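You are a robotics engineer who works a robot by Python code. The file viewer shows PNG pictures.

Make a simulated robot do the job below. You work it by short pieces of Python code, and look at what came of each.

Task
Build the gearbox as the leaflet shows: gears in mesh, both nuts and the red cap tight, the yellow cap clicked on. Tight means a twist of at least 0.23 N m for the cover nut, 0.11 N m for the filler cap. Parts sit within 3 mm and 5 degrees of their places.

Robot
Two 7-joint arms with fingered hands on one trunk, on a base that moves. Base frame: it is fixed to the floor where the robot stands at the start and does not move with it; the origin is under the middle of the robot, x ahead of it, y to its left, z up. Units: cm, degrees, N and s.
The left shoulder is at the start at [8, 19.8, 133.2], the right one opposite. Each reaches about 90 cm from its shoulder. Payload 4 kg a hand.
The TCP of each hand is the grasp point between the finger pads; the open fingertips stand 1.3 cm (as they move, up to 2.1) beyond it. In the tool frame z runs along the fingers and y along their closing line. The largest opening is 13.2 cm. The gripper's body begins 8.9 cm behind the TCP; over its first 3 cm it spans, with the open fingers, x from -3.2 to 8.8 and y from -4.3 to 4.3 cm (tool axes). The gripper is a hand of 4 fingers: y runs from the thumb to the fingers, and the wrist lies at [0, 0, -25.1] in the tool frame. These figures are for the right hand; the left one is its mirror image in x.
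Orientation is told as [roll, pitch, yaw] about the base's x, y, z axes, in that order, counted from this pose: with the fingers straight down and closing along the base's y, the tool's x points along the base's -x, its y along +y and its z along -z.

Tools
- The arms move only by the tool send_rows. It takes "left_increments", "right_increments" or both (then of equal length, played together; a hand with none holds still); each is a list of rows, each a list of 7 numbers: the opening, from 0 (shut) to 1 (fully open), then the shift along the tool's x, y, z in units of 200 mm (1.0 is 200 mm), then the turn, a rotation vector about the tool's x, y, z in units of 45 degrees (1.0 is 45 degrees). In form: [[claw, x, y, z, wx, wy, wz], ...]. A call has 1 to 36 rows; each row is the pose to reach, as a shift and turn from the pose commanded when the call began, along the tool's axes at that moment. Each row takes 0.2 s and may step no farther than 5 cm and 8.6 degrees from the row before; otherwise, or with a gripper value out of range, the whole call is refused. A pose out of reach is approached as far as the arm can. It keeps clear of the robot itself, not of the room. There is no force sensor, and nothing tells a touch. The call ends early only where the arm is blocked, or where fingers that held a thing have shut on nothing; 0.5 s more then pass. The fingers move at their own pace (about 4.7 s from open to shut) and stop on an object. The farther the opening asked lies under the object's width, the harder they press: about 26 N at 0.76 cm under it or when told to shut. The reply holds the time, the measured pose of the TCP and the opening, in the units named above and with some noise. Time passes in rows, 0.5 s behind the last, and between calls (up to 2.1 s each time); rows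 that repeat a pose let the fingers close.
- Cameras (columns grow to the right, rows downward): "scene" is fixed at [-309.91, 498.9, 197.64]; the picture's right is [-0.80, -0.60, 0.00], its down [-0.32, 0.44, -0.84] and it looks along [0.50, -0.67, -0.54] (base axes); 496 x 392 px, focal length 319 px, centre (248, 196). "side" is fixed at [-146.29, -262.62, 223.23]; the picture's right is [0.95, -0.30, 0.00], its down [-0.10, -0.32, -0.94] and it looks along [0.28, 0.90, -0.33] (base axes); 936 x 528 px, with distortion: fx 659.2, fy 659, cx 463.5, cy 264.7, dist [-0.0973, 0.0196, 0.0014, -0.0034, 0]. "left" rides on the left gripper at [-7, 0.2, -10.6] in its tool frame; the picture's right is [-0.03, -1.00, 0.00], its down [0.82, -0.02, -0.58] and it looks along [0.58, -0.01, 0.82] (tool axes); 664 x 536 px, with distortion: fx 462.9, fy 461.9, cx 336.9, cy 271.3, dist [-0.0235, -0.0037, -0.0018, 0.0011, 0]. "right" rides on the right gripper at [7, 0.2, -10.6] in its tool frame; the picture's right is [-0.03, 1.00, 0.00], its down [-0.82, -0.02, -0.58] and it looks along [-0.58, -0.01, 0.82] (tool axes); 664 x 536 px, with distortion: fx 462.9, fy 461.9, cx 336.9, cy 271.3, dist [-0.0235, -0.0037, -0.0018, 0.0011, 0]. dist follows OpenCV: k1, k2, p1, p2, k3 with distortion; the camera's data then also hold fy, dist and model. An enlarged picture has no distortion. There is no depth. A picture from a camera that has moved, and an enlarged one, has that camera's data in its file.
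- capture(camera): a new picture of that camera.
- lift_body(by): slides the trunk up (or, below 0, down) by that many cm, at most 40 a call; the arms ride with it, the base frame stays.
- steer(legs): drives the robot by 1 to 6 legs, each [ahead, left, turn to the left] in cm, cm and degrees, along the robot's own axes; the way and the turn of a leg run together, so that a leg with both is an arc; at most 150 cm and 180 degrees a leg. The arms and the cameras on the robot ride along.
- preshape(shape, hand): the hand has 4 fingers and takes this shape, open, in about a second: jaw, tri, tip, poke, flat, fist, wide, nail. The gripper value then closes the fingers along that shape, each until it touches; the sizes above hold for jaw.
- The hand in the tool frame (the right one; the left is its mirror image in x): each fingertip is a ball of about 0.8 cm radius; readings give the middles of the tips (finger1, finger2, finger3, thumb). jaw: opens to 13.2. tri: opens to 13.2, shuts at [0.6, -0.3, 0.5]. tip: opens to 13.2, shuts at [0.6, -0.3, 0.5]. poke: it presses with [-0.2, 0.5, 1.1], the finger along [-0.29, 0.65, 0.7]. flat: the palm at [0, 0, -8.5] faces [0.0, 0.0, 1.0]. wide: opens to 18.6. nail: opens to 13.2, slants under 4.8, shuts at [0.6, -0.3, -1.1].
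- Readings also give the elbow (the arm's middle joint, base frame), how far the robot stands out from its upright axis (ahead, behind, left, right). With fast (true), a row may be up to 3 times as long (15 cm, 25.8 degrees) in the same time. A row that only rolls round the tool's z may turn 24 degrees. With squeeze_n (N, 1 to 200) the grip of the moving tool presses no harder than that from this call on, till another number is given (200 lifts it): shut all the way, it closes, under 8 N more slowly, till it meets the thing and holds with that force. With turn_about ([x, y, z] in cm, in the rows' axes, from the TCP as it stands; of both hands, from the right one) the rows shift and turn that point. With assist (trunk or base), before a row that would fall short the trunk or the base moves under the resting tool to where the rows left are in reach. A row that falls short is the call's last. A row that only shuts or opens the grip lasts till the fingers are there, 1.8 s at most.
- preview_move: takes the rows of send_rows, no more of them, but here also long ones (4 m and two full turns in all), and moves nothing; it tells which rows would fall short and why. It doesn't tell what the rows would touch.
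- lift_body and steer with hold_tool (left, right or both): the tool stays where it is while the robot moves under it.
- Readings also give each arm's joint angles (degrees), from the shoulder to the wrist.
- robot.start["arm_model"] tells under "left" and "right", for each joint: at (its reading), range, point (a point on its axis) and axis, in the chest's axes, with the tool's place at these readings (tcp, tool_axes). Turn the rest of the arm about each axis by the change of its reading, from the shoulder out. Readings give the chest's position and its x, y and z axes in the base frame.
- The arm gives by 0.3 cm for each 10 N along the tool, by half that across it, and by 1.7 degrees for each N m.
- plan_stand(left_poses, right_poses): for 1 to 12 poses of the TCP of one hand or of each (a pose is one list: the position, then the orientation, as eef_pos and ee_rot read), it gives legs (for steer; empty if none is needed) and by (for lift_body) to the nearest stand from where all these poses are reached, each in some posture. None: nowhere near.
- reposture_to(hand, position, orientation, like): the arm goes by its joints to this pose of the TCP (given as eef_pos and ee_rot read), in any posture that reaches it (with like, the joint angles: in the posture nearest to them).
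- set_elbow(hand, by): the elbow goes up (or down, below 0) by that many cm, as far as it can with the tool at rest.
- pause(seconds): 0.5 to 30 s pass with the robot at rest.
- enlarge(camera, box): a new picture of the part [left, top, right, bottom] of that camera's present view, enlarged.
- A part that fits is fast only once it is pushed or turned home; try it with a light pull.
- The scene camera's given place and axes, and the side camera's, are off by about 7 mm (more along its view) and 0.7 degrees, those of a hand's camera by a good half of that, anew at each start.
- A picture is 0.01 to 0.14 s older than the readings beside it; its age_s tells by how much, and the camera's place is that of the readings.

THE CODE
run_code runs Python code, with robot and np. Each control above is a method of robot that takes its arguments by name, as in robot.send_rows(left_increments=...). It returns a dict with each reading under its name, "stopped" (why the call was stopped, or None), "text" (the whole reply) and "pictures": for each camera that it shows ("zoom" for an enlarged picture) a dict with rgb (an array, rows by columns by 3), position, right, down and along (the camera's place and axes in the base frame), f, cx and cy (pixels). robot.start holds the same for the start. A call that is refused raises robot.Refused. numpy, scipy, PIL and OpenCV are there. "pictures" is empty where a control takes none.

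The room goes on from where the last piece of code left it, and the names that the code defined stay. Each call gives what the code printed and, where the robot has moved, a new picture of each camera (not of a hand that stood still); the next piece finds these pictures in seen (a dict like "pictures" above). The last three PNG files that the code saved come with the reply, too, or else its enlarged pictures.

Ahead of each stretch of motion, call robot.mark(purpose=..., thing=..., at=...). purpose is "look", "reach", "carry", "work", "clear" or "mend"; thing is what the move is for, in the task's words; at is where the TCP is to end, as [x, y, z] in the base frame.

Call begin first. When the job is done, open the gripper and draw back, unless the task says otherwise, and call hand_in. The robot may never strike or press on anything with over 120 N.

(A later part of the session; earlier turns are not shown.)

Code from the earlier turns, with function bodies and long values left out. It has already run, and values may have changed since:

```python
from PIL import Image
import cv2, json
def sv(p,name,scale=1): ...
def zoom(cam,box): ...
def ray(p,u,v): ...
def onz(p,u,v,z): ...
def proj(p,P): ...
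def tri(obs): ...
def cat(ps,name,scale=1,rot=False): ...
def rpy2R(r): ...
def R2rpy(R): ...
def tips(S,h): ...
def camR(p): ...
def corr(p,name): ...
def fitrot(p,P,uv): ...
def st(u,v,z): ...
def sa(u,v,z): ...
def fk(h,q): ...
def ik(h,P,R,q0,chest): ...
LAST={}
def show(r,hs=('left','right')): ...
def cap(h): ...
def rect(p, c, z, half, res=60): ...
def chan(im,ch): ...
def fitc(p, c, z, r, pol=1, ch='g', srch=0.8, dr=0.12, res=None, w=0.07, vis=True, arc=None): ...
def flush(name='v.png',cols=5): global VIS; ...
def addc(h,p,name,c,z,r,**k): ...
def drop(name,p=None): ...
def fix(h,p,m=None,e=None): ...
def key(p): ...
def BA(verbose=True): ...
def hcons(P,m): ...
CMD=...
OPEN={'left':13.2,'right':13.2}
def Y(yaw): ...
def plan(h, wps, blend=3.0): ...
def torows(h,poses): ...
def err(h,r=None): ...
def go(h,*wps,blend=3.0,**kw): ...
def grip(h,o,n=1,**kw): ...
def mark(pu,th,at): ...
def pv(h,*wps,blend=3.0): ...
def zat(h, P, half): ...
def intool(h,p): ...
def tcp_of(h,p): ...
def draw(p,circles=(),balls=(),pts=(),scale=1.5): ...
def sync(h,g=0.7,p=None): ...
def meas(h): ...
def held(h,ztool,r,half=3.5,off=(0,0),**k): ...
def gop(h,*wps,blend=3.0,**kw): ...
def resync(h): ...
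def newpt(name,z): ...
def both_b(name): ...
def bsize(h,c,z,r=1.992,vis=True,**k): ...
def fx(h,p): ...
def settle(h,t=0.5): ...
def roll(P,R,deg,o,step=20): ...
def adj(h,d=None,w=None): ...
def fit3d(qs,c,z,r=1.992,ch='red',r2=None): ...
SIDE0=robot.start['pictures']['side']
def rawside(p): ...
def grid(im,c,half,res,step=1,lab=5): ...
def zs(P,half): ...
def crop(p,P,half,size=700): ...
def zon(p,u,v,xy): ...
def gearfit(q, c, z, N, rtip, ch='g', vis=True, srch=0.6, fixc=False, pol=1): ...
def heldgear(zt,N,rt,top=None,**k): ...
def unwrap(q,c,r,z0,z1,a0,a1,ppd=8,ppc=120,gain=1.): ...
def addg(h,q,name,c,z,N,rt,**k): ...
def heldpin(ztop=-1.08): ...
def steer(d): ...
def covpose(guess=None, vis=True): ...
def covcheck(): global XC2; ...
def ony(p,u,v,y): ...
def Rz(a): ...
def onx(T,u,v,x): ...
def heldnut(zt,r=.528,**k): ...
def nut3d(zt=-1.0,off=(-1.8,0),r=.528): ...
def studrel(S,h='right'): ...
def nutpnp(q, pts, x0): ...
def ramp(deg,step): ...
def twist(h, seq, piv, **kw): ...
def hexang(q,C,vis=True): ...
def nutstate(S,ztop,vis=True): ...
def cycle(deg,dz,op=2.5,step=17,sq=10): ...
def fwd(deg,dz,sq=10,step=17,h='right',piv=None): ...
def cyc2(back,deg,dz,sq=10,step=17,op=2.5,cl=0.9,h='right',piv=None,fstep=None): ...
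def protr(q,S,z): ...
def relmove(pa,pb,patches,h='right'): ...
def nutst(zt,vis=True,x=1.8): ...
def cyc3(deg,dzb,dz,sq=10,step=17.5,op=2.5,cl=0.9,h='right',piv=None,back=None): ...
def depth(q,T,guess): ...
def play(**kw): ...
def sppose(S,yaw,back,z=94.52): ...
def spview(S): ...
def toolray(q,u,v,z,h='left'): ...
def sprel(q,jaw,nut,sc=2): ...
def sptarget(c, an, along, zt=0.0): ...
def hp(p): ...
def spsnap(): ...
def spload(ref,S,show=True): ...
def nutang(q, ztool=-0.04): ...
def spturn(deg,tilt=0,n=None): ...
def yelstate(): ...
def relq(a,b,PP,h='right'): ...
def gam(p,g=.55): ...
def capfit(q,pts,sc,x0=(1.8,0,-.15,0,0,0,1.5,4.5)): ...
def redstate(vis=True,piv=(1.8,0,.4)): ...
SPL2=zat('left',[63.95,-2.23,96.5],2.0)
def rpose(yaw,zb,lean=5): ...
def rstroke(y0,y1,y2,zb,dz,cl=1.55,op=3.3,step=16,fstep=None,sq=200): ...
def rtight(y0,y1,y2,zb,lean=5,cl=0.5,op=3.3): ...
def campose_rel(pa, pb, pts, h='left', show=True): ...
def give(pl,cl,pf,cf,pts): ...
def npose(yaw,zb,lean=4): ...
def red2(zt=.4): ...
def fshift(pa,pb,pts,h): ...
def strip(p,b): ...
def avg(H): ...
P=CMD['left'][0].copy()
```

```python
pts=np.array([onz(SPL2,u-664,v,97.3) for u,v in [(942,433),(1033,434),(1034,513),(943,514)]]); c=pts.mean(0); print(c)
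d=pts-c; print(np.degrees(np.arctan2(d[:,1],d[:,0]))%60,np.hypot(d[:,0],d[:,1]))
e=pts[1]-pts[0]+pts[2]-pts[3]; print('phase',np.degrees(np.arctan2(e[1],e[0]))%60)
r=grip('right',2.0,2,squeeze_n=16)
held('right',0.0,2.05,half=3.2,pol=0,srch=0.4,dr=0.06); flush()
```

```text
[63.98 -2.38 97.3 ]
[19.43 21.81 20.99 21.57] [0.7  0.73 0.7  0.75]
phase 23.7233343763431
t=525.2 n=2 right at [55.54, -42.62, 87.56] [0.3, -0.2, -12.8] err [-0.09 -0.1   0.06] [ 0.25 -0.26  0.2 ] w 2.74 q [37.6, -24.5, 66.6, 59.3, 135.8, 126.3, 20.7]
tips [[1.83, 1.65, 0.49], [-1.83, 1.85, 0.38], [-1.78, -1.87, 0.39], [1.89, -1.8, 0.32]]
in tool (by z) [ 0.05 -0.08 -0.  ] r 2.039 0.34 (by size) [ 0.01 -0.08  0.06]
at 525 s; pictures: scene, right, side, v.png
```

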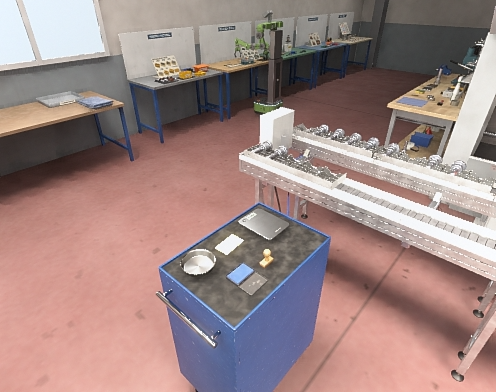

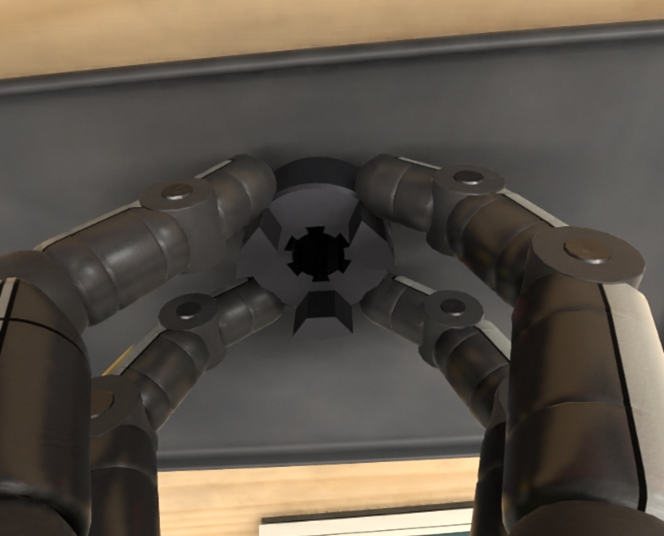

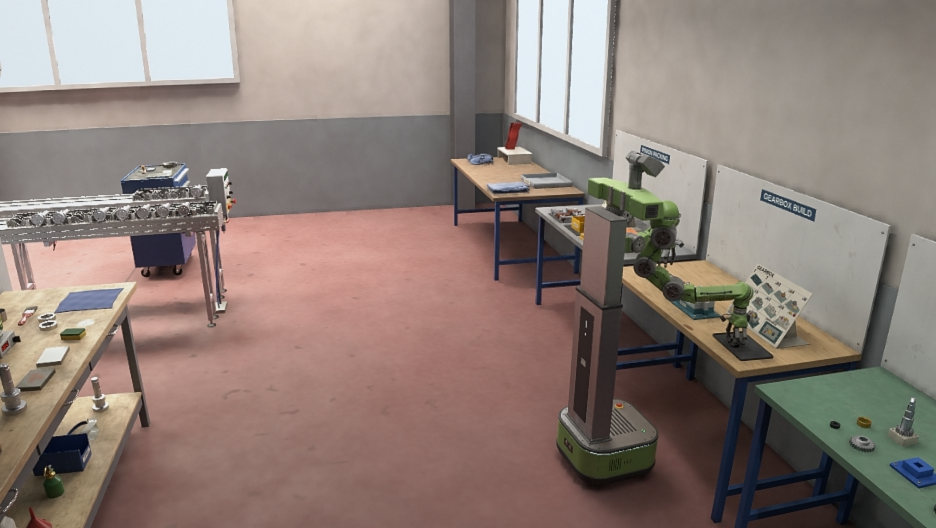

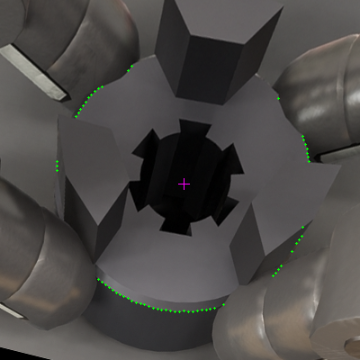

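```python
mark('carry','coupling',[64.1,-2.15,97.0])
gop('right',([55.8,-42,92],None,2.0,1.8),([58,-33,100],0,2.0,4.0),([62,-16,102.5],14,2.0,4.5),([64.1,-2.15,102.5],20,2.0,3.5),blend=3.0)
meas('right')
held('right',0.0,2.05,half=3.2,pol=0,srch=0.4,dr=0.06); flush()
p=cap('right'); P_,R_=tcp_of('right',p)
HV0=zat('right',[63.95,-2.3,95.2],2.6); HV1=zat('right',P_,2.0)
cat([gam(HV0),gam(HV1)],'b.png',1.0)
```

```text
t=529.7 n=16 right at [63.96, -2.19, 102.72] [-0.2, -0.2, 20.2] err [-0.14 -0.04  0.22] [-0.12 -0.26  0.2 ] w 2.69 q [-24.4, -12.9, 83.1, 46.6, 111.0, 158.0, 25.5]
dev [-0.11 -0.12  0.2 ] [-0.12 -0.27  0.16]
in tool (by z) [ 0.01 -0.08  0.  ] r 2.068 0.33 (by size) [ 0.08 -0.08 -0.1 ]
at 530 s; pictures: scene, right, side, v.png, b.png
```

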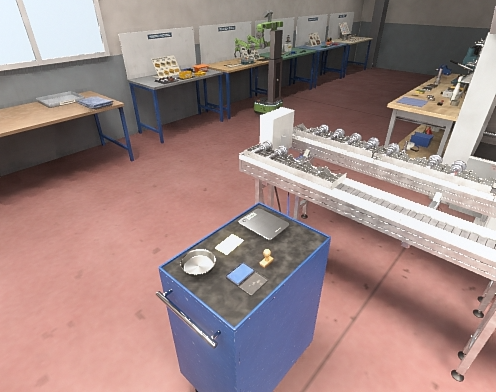

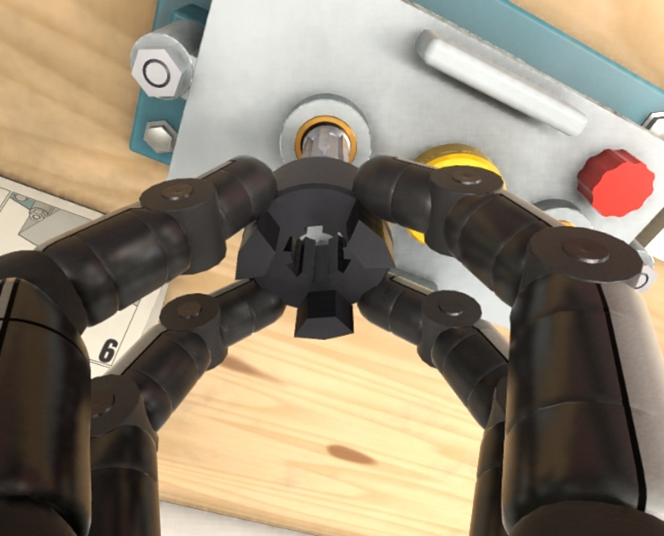

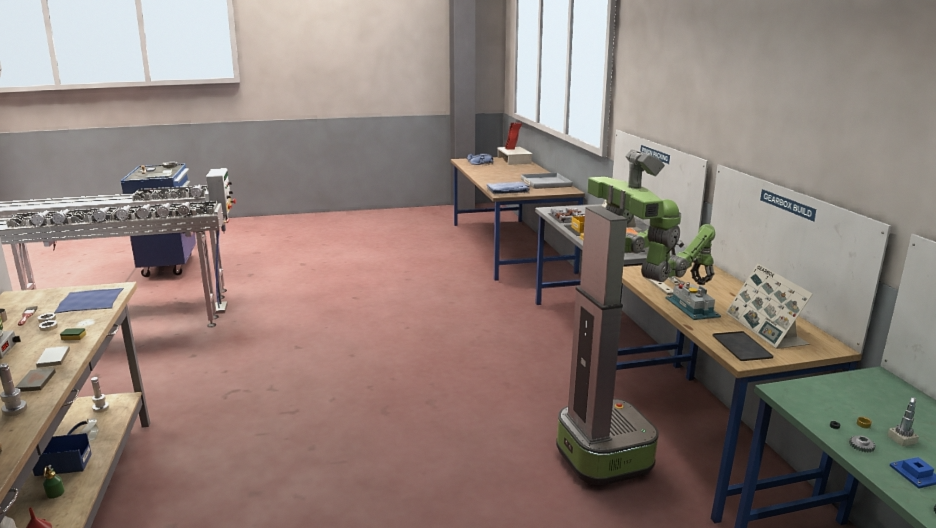

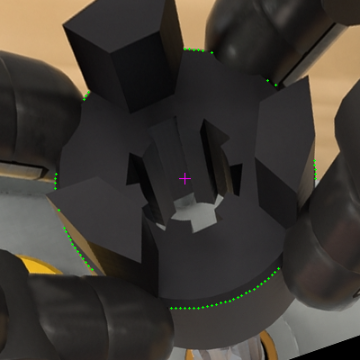

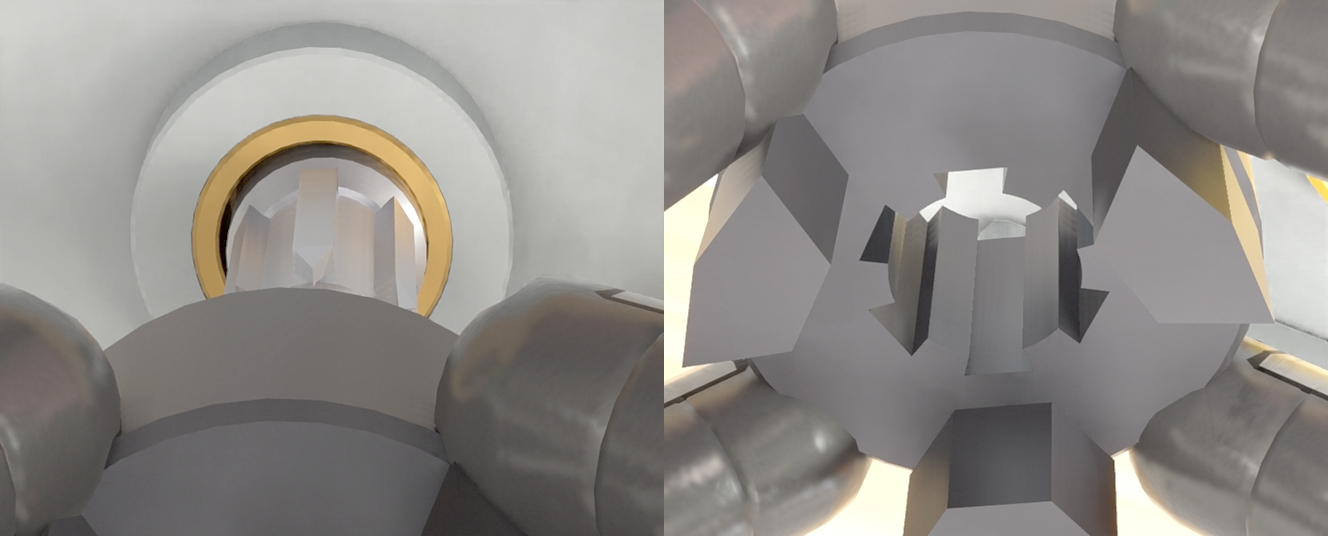

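```python
print(P_)
print(fitc(HV0,np.array([63.95,-2.3,94.88]),94.88,1.26,pol=0,srch=0.3,dr=0.04,arc=(90,310)))
print(fitc(HV0,np.array([63.95,-2.3,94.88]),94.88,1.0,pol=0,srch=0.3,dr=0.05,arc=(90,310)))
flush()
G=np.array([onz(HV1,u-664,v,P_[2]) for u,v in [(932,173),(1008,167),(1030,371),(965,375),(885,205),(860,260),(868,310),(913,356),(1082,344),(1109,290),(1063,190),(1096,245)]])
c=G.mean(0); d=G-c; print('coupling',c,R_.T@(c-P_)); 
for i in range(0,12,2):
    m=(d[i]+d[i+1])/2; print(round(np.degrees(np.arctan2(m[1],m[0]))%60,1),round(np.hypot(m[0],m[1]),3),round(np.linalg.norm(d[i]-d[i+1]),3))
a=rect(HV0,np.array([63.95,-2.3,95.1]),95.1,1.6,200); b=rect(HV1,P_,P_[2]+2.0,1.6,200)
Image.fromarray(np.hstack([a,b]).astype('uint8')).save('b.png')
```

```text
[ 64.02  -2.35 102.69]
(array([63.88, -2.46, 94.88]), np.float64(1.2943488152103462), np.float64(0.99))
(array([63.88, -2.47, 94.88]), np.float64(1.0442375987761372), np.float64(0.7))
coupling [ 64.11  -2.43 102.69] [-0.06 -0.1   0.  ]
24.1 0.915 0.552
24.1 0.908 0.511
24.2 0.902 0.523
24.7 0.903 0.538
25.1 0.919 0.539
24.7 0.878 0.53
at 530 s; pictures: v.png, b.png
```

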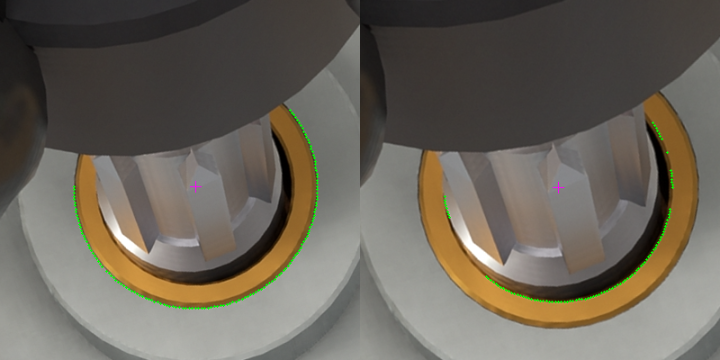

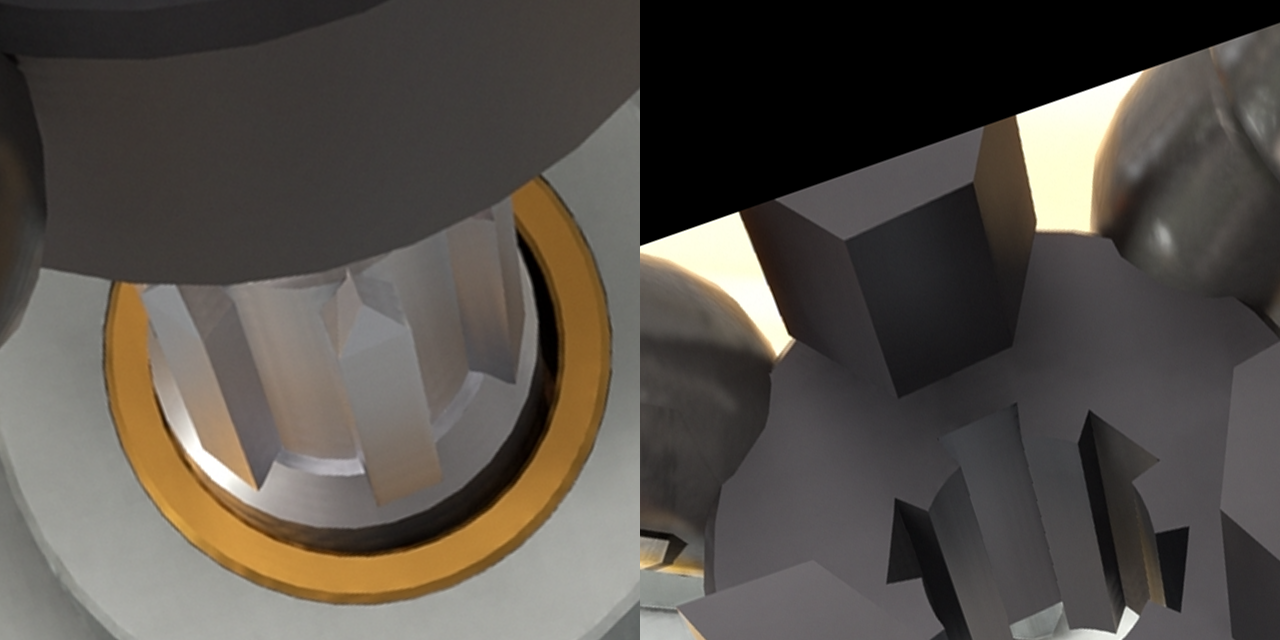

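```python
for hh in (1.8,1.9,2.0):
    print(hh,R_.T@(onz(HV1,1002-664,238,P_[2]+.1-hh)-onz(HV1,997.5-664,373,P_[2]+.1)))
B0=fitc(HV0,np.array([63.88,-2.46,94.85]),94.85,1.88,pol=0,srch=0.1,dr=0.04,arc=(130,270)); print(B0)
go('right',([63.95,-2.13,99.75],17.7,2.0,1.0),blend=2.0)
meas('right')
p=cap('right'); P_,R_=tcp_of('right',p); print(P_, P_+R_@np.array([0,-.1,1.9]))
HV2=zat('right',[63.5,-2.5,95.2],2.6)
print(fitc(HV2,np.array([63.88,-2.46,94.85]),94.85,B0[1],pol=0,srch=0.25,dr=0.01,arc=(130,270))); flush()
S=zs([63.95,-2.3,97.5],4)
sv(gam(HV2),'b.png',1.0); sv(S,'c.png',1.0)
```

```text
1.8 [ 0.12 -0.01  1.8 ]
1.9 [ 0.06 -0.01  1.9 ]
2.0 [-0.   -0.02  2.  ]
(array([63.87, -2.47, 94.85]), np.float64(1.889819285912228), np.float64(1.0))
t=531.1 n=4 right at [63.76, -2.34, 99.93] [0.0, -0.3, 17.5] err [-0.19 -0.21  0.18] [ 0.09 -0.29 -0.2 ] w 2.69 q [-24.4, -15.1, 81.2, 47.4, 118.7, 149.2, 35.7]
dev [-0.18 -0.23  0.21] [-0.  -0.2 -0.2]
[63.79 -2.38 99.98] [63.82 -2.48 98.08]
(array([63.87, -2.39, 94.85]), np.float64(1.8944644071121712), np.float64(0.95))
at 531 s; pictures: scene, right, side, v.png, b.png, c.png
```

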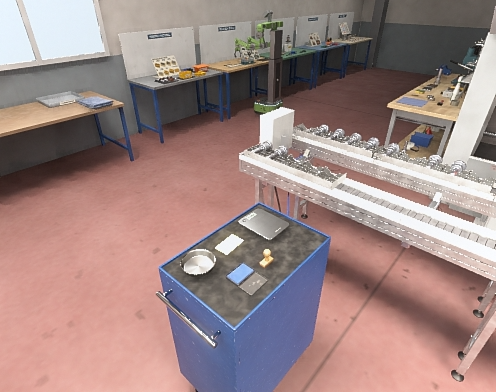

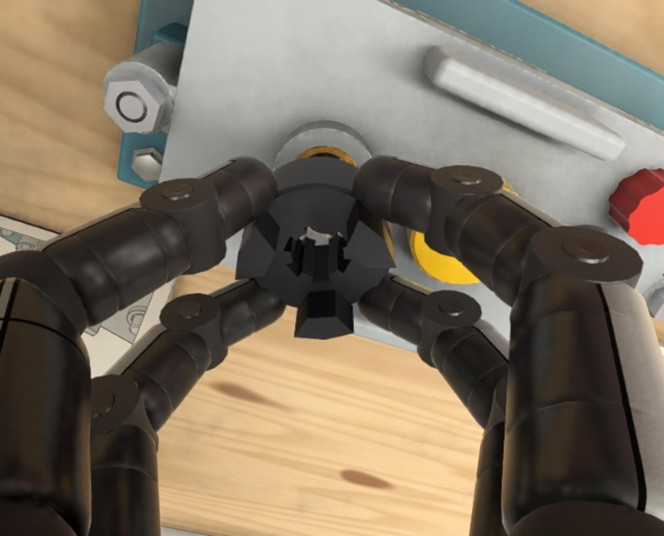

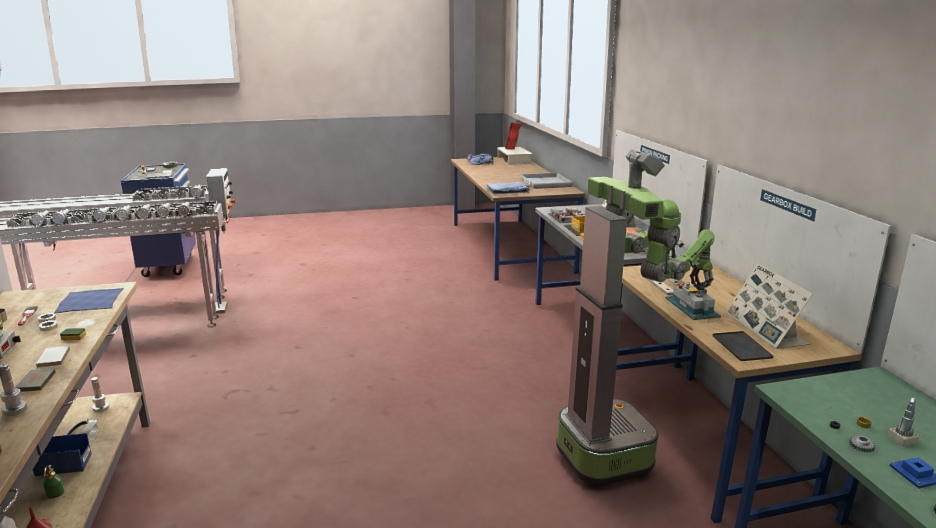

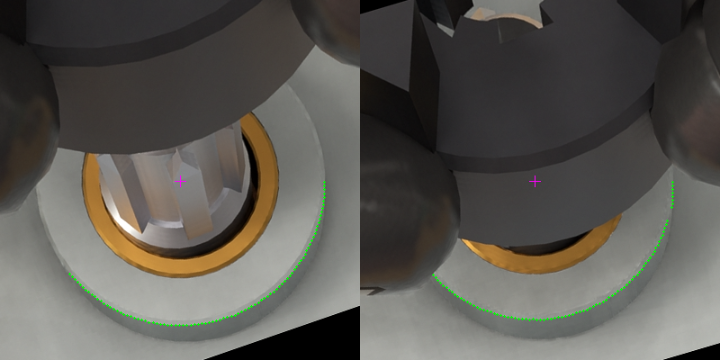

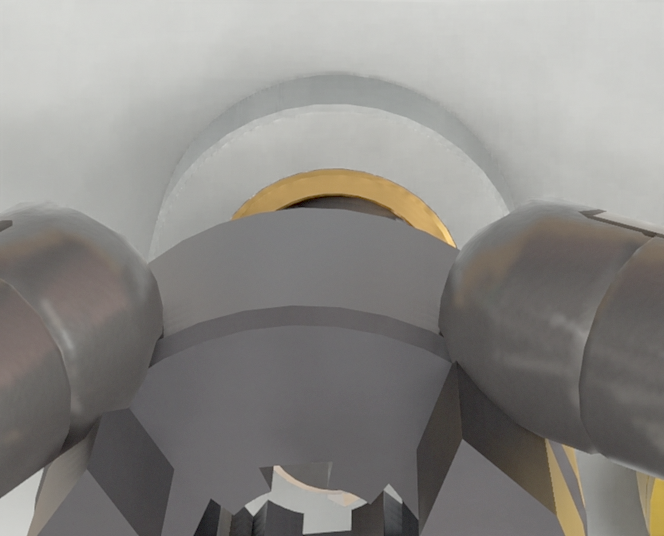

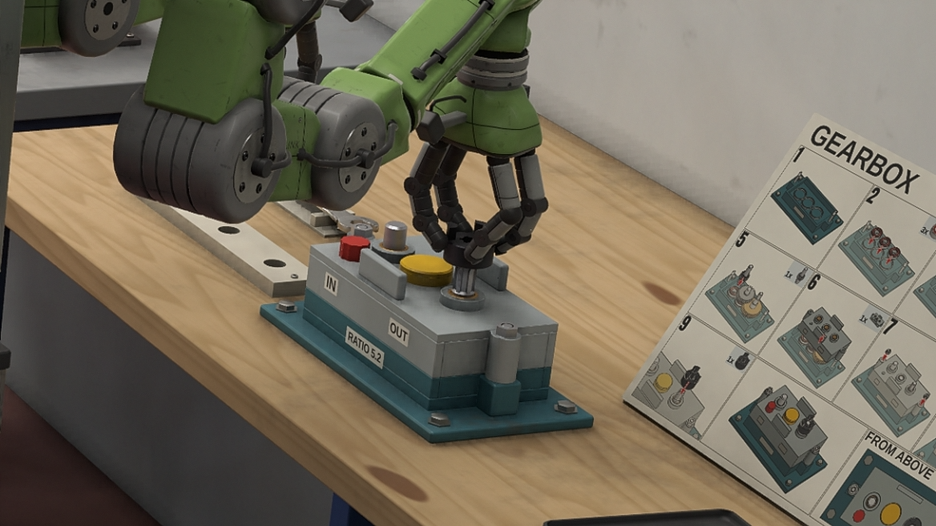

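```python
R=Y(17.9)
play(right=[(np.array([64.0,-2.0,z]),R,2.0) for z in (99.55,99.3,99.05,98.75)])
meas('right')
p=cap('right'); P_,R_=tcp_of('right',p); print(P_, P_+R_@np.array([0,-.1,1.9]))
HV3=zat('right',P_,2.0)
S=zs([63.95,-2.3,97.5],4)
cat([gam(HV1),gam(HV3)],'b.png',1.0)
```

```text
t=532.4 n=4 right at [63.82, -2.29, 98.86] [-0.2, -0.1, 18.0] err [-0.18 -0.29  0.11] [-0.16 -0.16  0.1 ] w 2.72 q [-24.5, -14.5, 78.6, 48.6, 120.0, 147.5, 36.8]
dev [-0.16 -0.24  0.19] [-0.09 -0.13  0.14]
[63.86 -2.19 99.01] [63.9  -2.29 97.11]
at 532 s; pictures: scene, right, side, b.png
```

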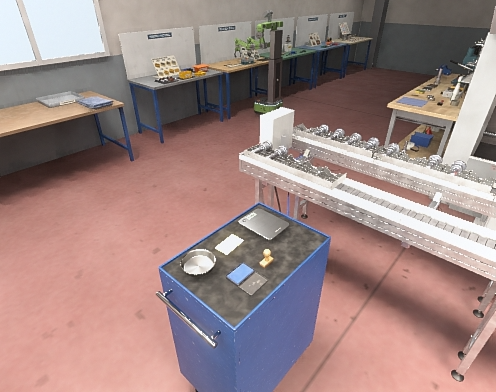

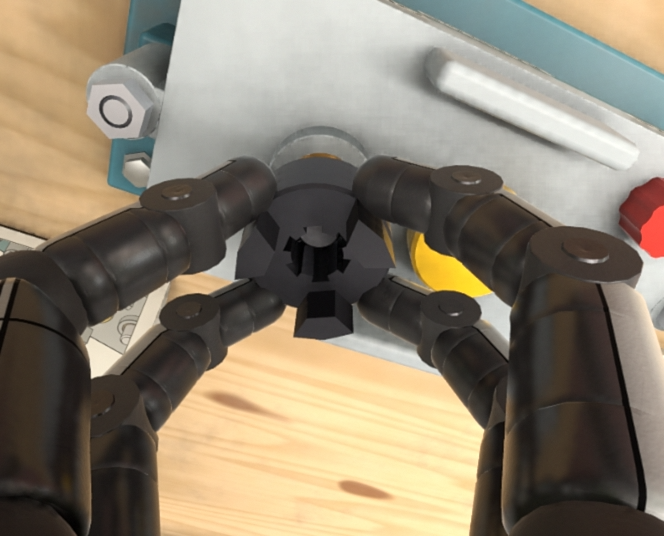

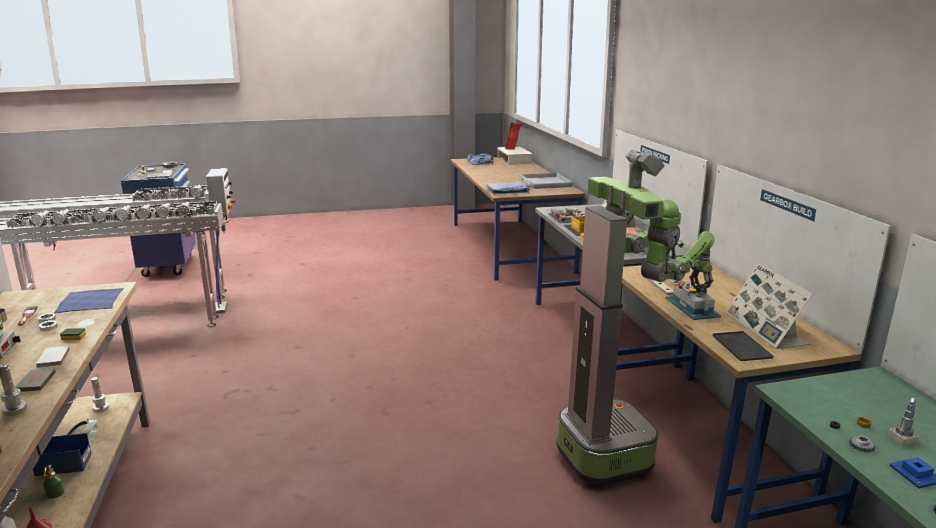

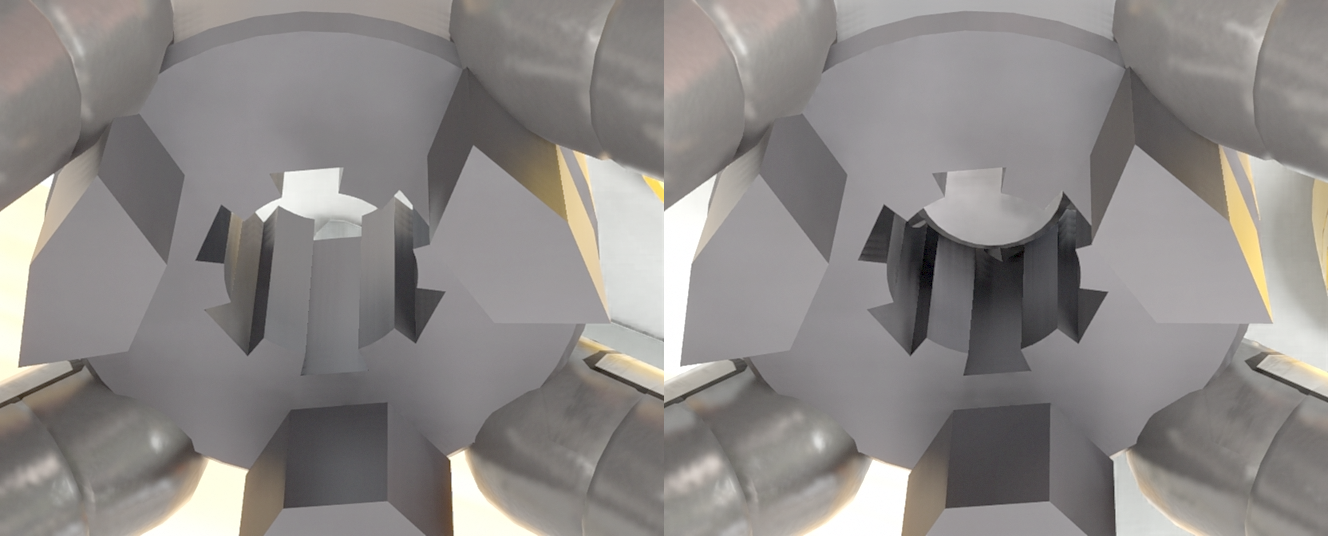

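```python
mark('work','coupling',[64.0,-2.0,96.5])
play(right=[(np.array([64.0,-2.01,z]),R,2.0) for z in (98.45,98.1,97.7,97.3,96.95,96.7,96.5)])
meas('right')
p=cap('right'); P_,R_=tcp_of('right',p); print(P_, P_+R_@np.array([0,-.1,1.9]), LAST['right_fingertips'])
HV4=zat('right',P_,2.0); W4=p
S4=zs([63.95,-2.3,96.5],4)
cat([gam(HV3),gam(HV4)],'b.png',1.0); sv(S4,'c.png',1.0)
```

```text
t=534.3 n=7 right at [63.76, -2.09, 96.97] [-0.1, -0.2, 17.9] err [-0.24 -0.08  0.47] [-0.03 -0.22 -0.  ] w 2.73 q [-24.5, -13.6, 73.9, 51.0, 122.7, 144.2, 39.5]
dev [-0.16 -0.15  0.52] [-0.04 -0.26  0.01]
[63.92 -2.23 97.07] [63.96 -2.32 95.17] [[1.78, 1.62, 0.46], [-1.81, 1.72, 0.31], [-1.78, -1.87, 0.39], [1.93, -1.97, 0.27]]
at 534 s; pictures: scene, right, side, b.png, c.png
```

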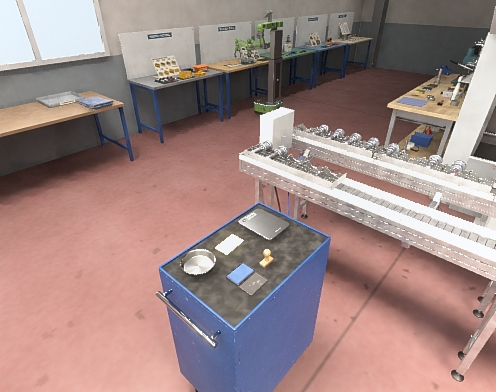

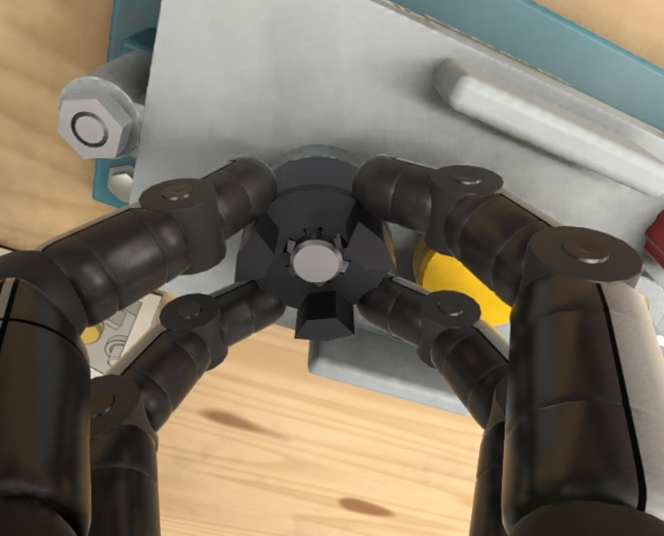

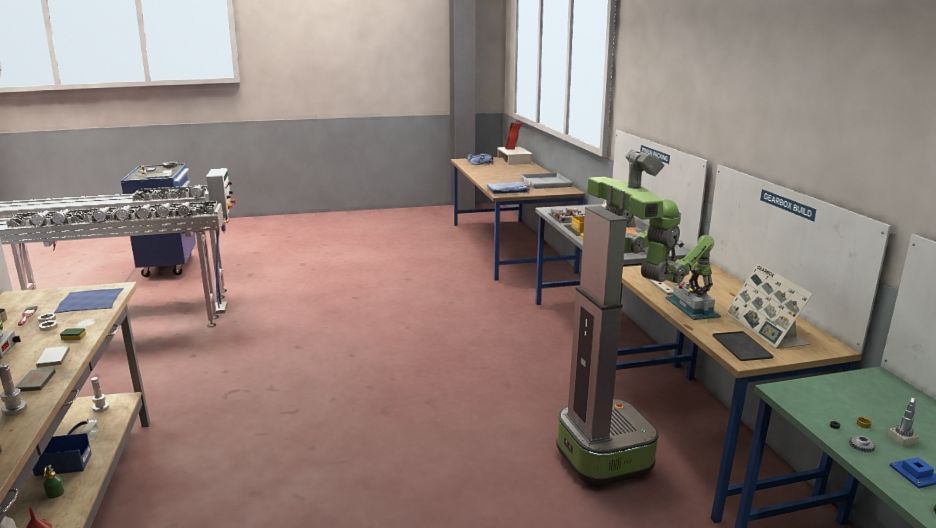

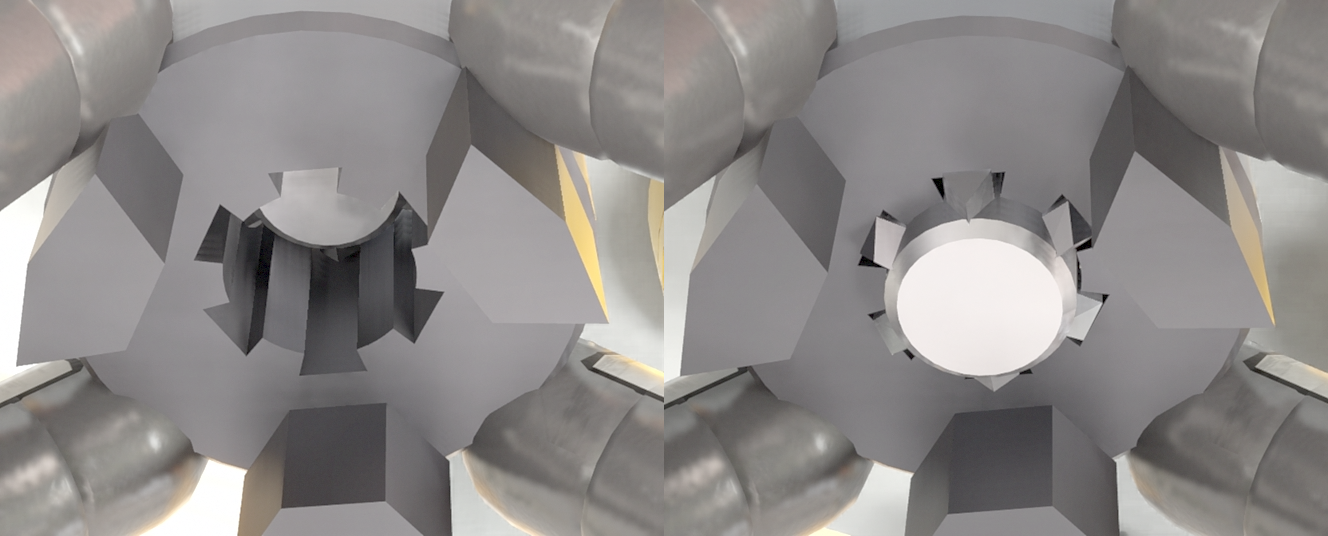

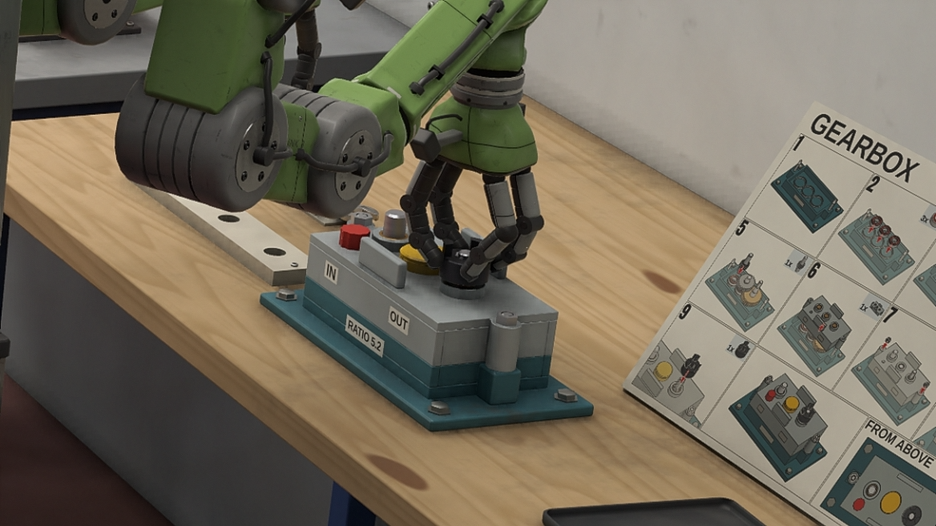

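```python
zt=P_[2]+0.14
G=np.array([onz(HV4,u-664,v,zt) for u,v in [(931,178),(1006,172),(1031,373),(965,378),(883,210),(859,265),(868,314),(912,359),(1082,346),(1109,294),(1063,194),(1092,248)]]); c=G.mean(0); print('bore',c,np.hypot(*(G-c)[:,:2].T).mean())
for hh in (.3,.4,.5,.6):
    C,rr,q=fitc(HV4,np.r_[c[:2],zt+hh],zt+hh,.6,pol=1,srch=.25,dr=.08,vis=False); print(hh,C-c,rr,q)
# shaft length from SPL2
for z in (97.5,97.6,97.7):
    print('top',fitc(SPL2,np.array([63.98,-2.35,z]),z,.6,pol=0,srch=.25,dr=.05,vis=(z==97.6)))
for z in (95.0,95.1,95.2):
    print('shoulder',fitc(SPL2,np.array([63.98,-2.35,z]),z,.97,pol=0,srch=.2,dr=.03,w=0.04,vis=(z==95.1),arc=(30,200)))
    E=np.array([onz(SPL2,u-664,v,z) for u,v in [(943,128),(979,117),(1049,118),(1087,130)]]); m=E.mean(0); n=np.array([np.cos(np.radians(112)),np.sin(np.radians(112)),0]); print(z,'axis from spline feet',m-n*0.88*np.cos(np.radians(30)), np.linalg.norm((E[0]+E[1]-E[2]-E[3])/2))
print('bush',fitc(SPL2,np.array([63.98,-2.35,94.88]),94.88,1.29,pol=0,srch=.25,dr=.04,arc=(30,200)))
flush()
```

```text
bore [63.95 -2.32 97.21] 0.9268427244692875
0.3 [0.06 0.   0.3 ] 0.6044922015005282 0.93
0.4 [-0.01 -0.01  0.4 ] 0.5985698582316711 0.93
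0.5 [-0.07 -0.03  0.5 ] 0.592694419409076 0.93
0.6 [-0.14 -0.04  0.6 ] 0.5867739293620456 0.93
top (array([63.92, -2.11, 97.5 ]), np.float64(0.595412334680291), np.float64(0.56))
top (array([63.82, -2.12, 97.6 ]), np.float64(0.6087246657125204), np.float64(0.11))
top (array([63.98, -2.13, 97.7 ]), np.float64(0.6024700795159712), np.float64(0.13))
shoulder (array([64.06, -2.48, 95.  ]), np.float64(0.9654667427536495), np.float64(0.27))
95.0 axis from spline feet [63.92 -2.11 95.  ] 0.8790986880665249
shoulder (array([64.01, -2.31, 95.1 ]), np.float64(0.9592759467131161), np.float64(0.28))
95.1 axis from spline feet [63.87 -1.96 95.1 ] 0.872065511783655
shoulder (array([64.03, -2.45, 95.2 ]), np.float64(0.9339859715795601), np.float64(0.18))
95.2 axis from spline feet [63.82 -1.8  95.2 ] 0.8650323355007725
bush (array([64.09, -2.26, 94.88]), np.float64(1.1389678052662653), np.float64(0.38))
at 534 s; pictures: v.png
```

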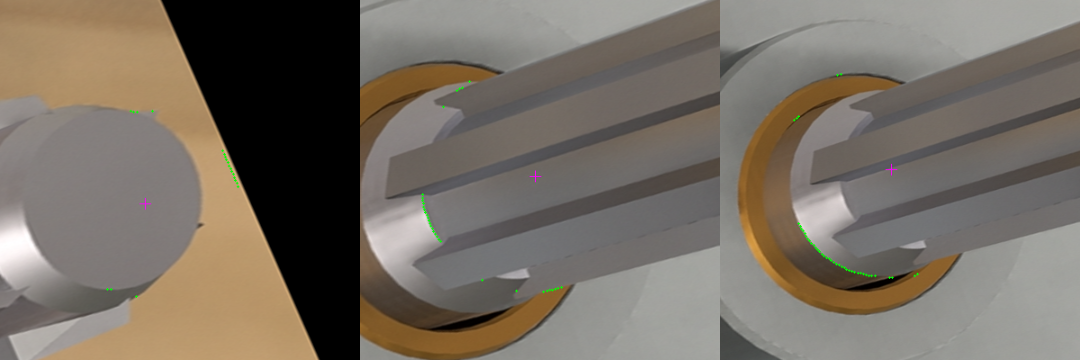

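```python
play(right=[(np.array([64.0,-2.01,z]),R,2.0) for z in (96.3,96.1)])
meas('right')
p=cap('right'); P_,R_=tcp_of('right',p); print(P_, LAST['right_fingertips'])
HV5=zat('right',P_,2.0); W5=p
S5=zs([63.95,-2.3,96.5],4)
cat([gam(HV4),gam(HV5)],'b.png',1.0)
```

```text
t=535.2 n=2 right at [63.83, -2.13, 96.95] [-0.2, -0.5, 18.0] err [-0.17 -0.12  0.85] [-0.04 -0.54  0.1 ] w 2.8 q [-24.6, -13.4, 73.3, 51.3, 123.0, 143.7, 40.0]
dev [-0.12 -0.15  0.92] [-0.03 -0.51 -0.01]
[63.93 -2.2  97.09] [[1.83, 1.59, 0.28], [-1.81, 1.72, 0.31], [-1.78, -1.87, 0.39], [1.93, -1.97, 0.27]]
at 535 s; pictures: scene, side, b.png
```

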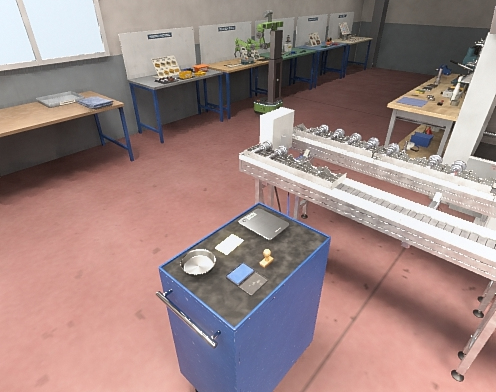

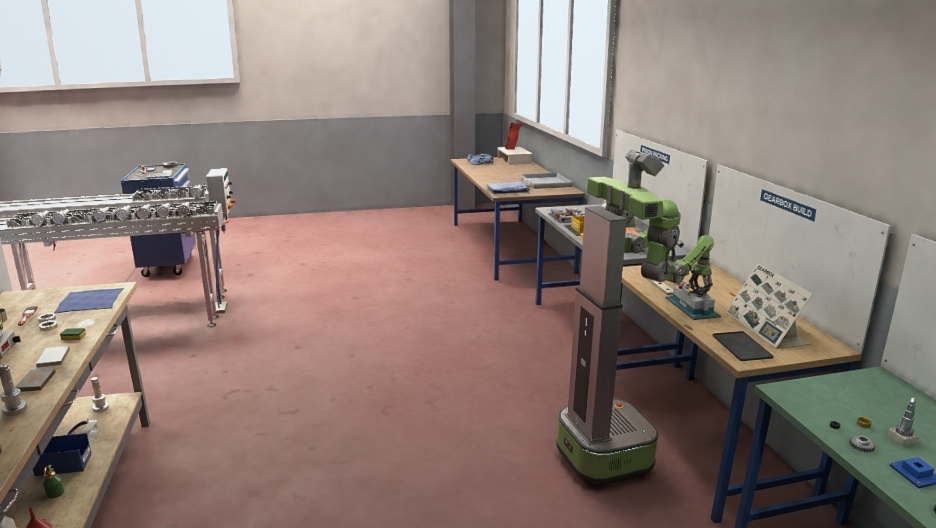

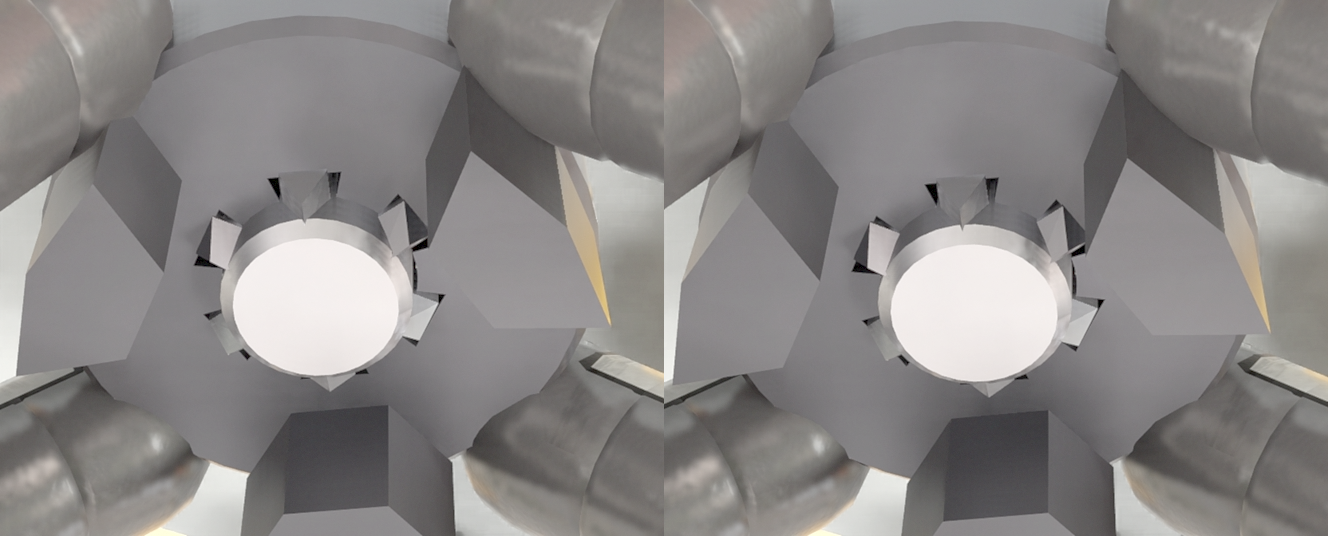

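```python
mark('clear','coupling',[63.0,-7.0,102.3])
rows=[(np.array([64.0,-2.01,96.7]),R,2.0),(np.array([64.0,-2.01,96.7]),R,4.5)]
sC,sO=CMD['right'],OPEN['right']
CMD['right']=[np.array([64.0,-2.01,96.7]),R]; OPEN['right']=4.5
rows+=plan('right',[([64.0,-2.01,101.0],None,6.0,1.4),([63.0,-7.0,102.3],None,8.0,3.0)],1.5)
CMD['right'],OPEN['right']=sC,sO
for r_ in rows: print(r_[0],r_[2])
t=robot.preview_move(right_increments=torows('right',rows))['text'].split('\n')[0]; print(t)
assert 'every row' in t
play(right=rows)
F1=zat('right',[63.95,-2.3,96.5],3.5)
S6=zs([63.95,2,95],4)
sv(gam(F1),'b.png',1.0); sv(S6,'c.png',1.0)
```

```text
[64.   -2.01 96.7 ] 2.0
[64.   -2.01 96.7 ] 4.5
[64.   -2.01 97.48] 6.0
[64.   -2.01 98.78] 6.0
[ 64.    -2.01 100.08] 6.0
[ 63.84  -2.81 101.19] 8.0
[ 63.32  -5.42 101.89] 8.0
[ 63.   -7.  102.3] 8.0
every row is in reach
t=538.1 n=8 right at [62.51, -7.22, 102.41] [0.0, -0.3, 18.0] err [-0.49 -0.22  0.11] [ 0.09 -0.29  0.1 ] w 7.79 q [-18.6, -24.0, 91.9, 48.4, 112.8, 156.2, 23.5]
at 538 s; pictures: scene, right, side, b.png, c.png
```

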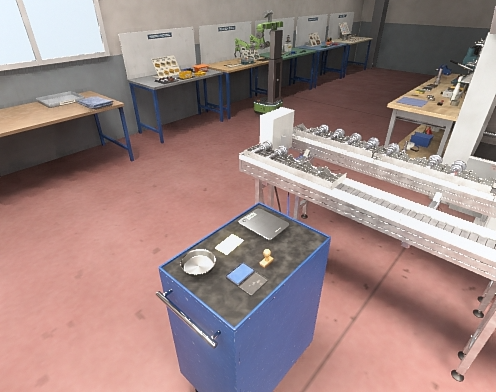

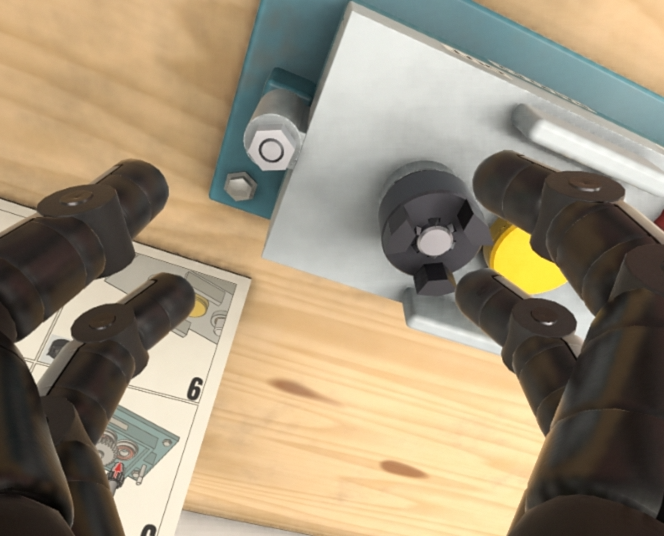

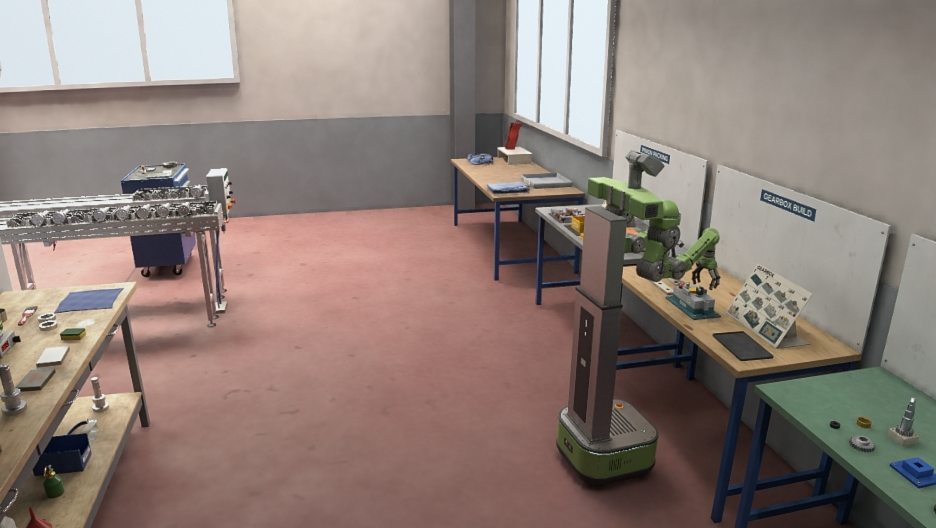

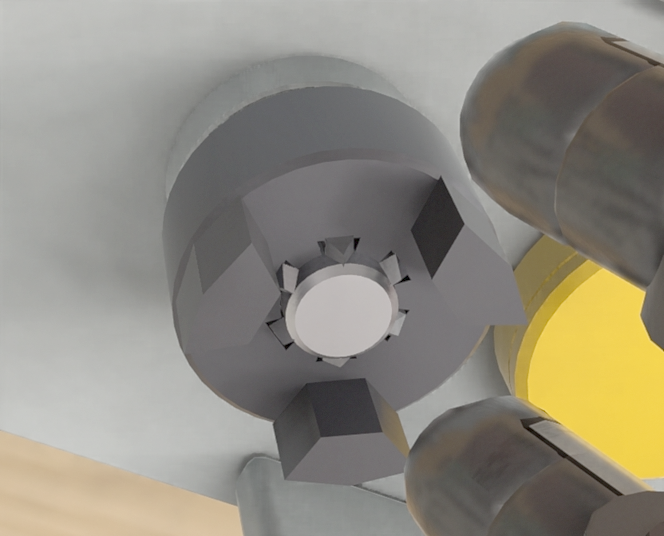

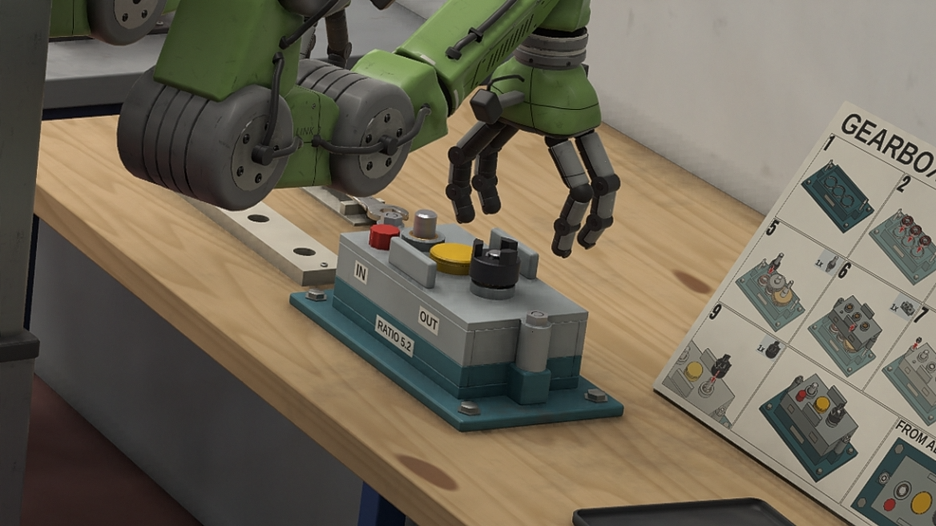

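```python
ok=None
for T in ([57,-30,102.3],[58,-30,101.5],[60,-30,102.3],[59,-32,101]):
    pl=plan('right',[(T,5,8.0,4.5)],2.0)
    t=robot.preview_move(right_increments=torows('right',pl))['text'].split('\n')[0]; print(T,t[:160])
    if 'every row' in t: ok=T; break
assert ok
mark('clear','gearbox',ok)
play(right=pl)
S7=zs([63.95,8,92],4); S8=zs([72,-35,92],4)
sv(S7,'a.png',1.0); sv(S8,'b.png',1.0)
a=np.asarray(SIDE0['rgb'])[240:380,620:830]; b=np.asarray(cap('side')['rgb'])[240:380,620:830]
Image.fromarray(cv2.resize(np.hstack([a,b]).astype('uint8'),None,fx=3.5,fy=3.5,interpolation=cv2.INTER_CUBIC)).save('c.png')
```

```text
[57, -30, 102.3] right hand would fall short: row 5, 6, 7 (row 5: the arm would meet the robot's body; short by 1.1 cm and 1.0 degrees; the last pose is in reach with the trunk 
[58, -30, 101.5] every row is in reach
t=540.2 n=7 right at [57.58, -30.3, 101.3] [0.0, -0.2, 5.1] err [-0.42 -0.3  -0.2 ] [ 0.02 -0.2   0.1 ] w 7.79 q [18.3, -40.5, 95.7, 61.6, 111.0, 158.5, -2.4]
at 540 s; pictures: scene, right, side, a.png, b.png, c.png
```

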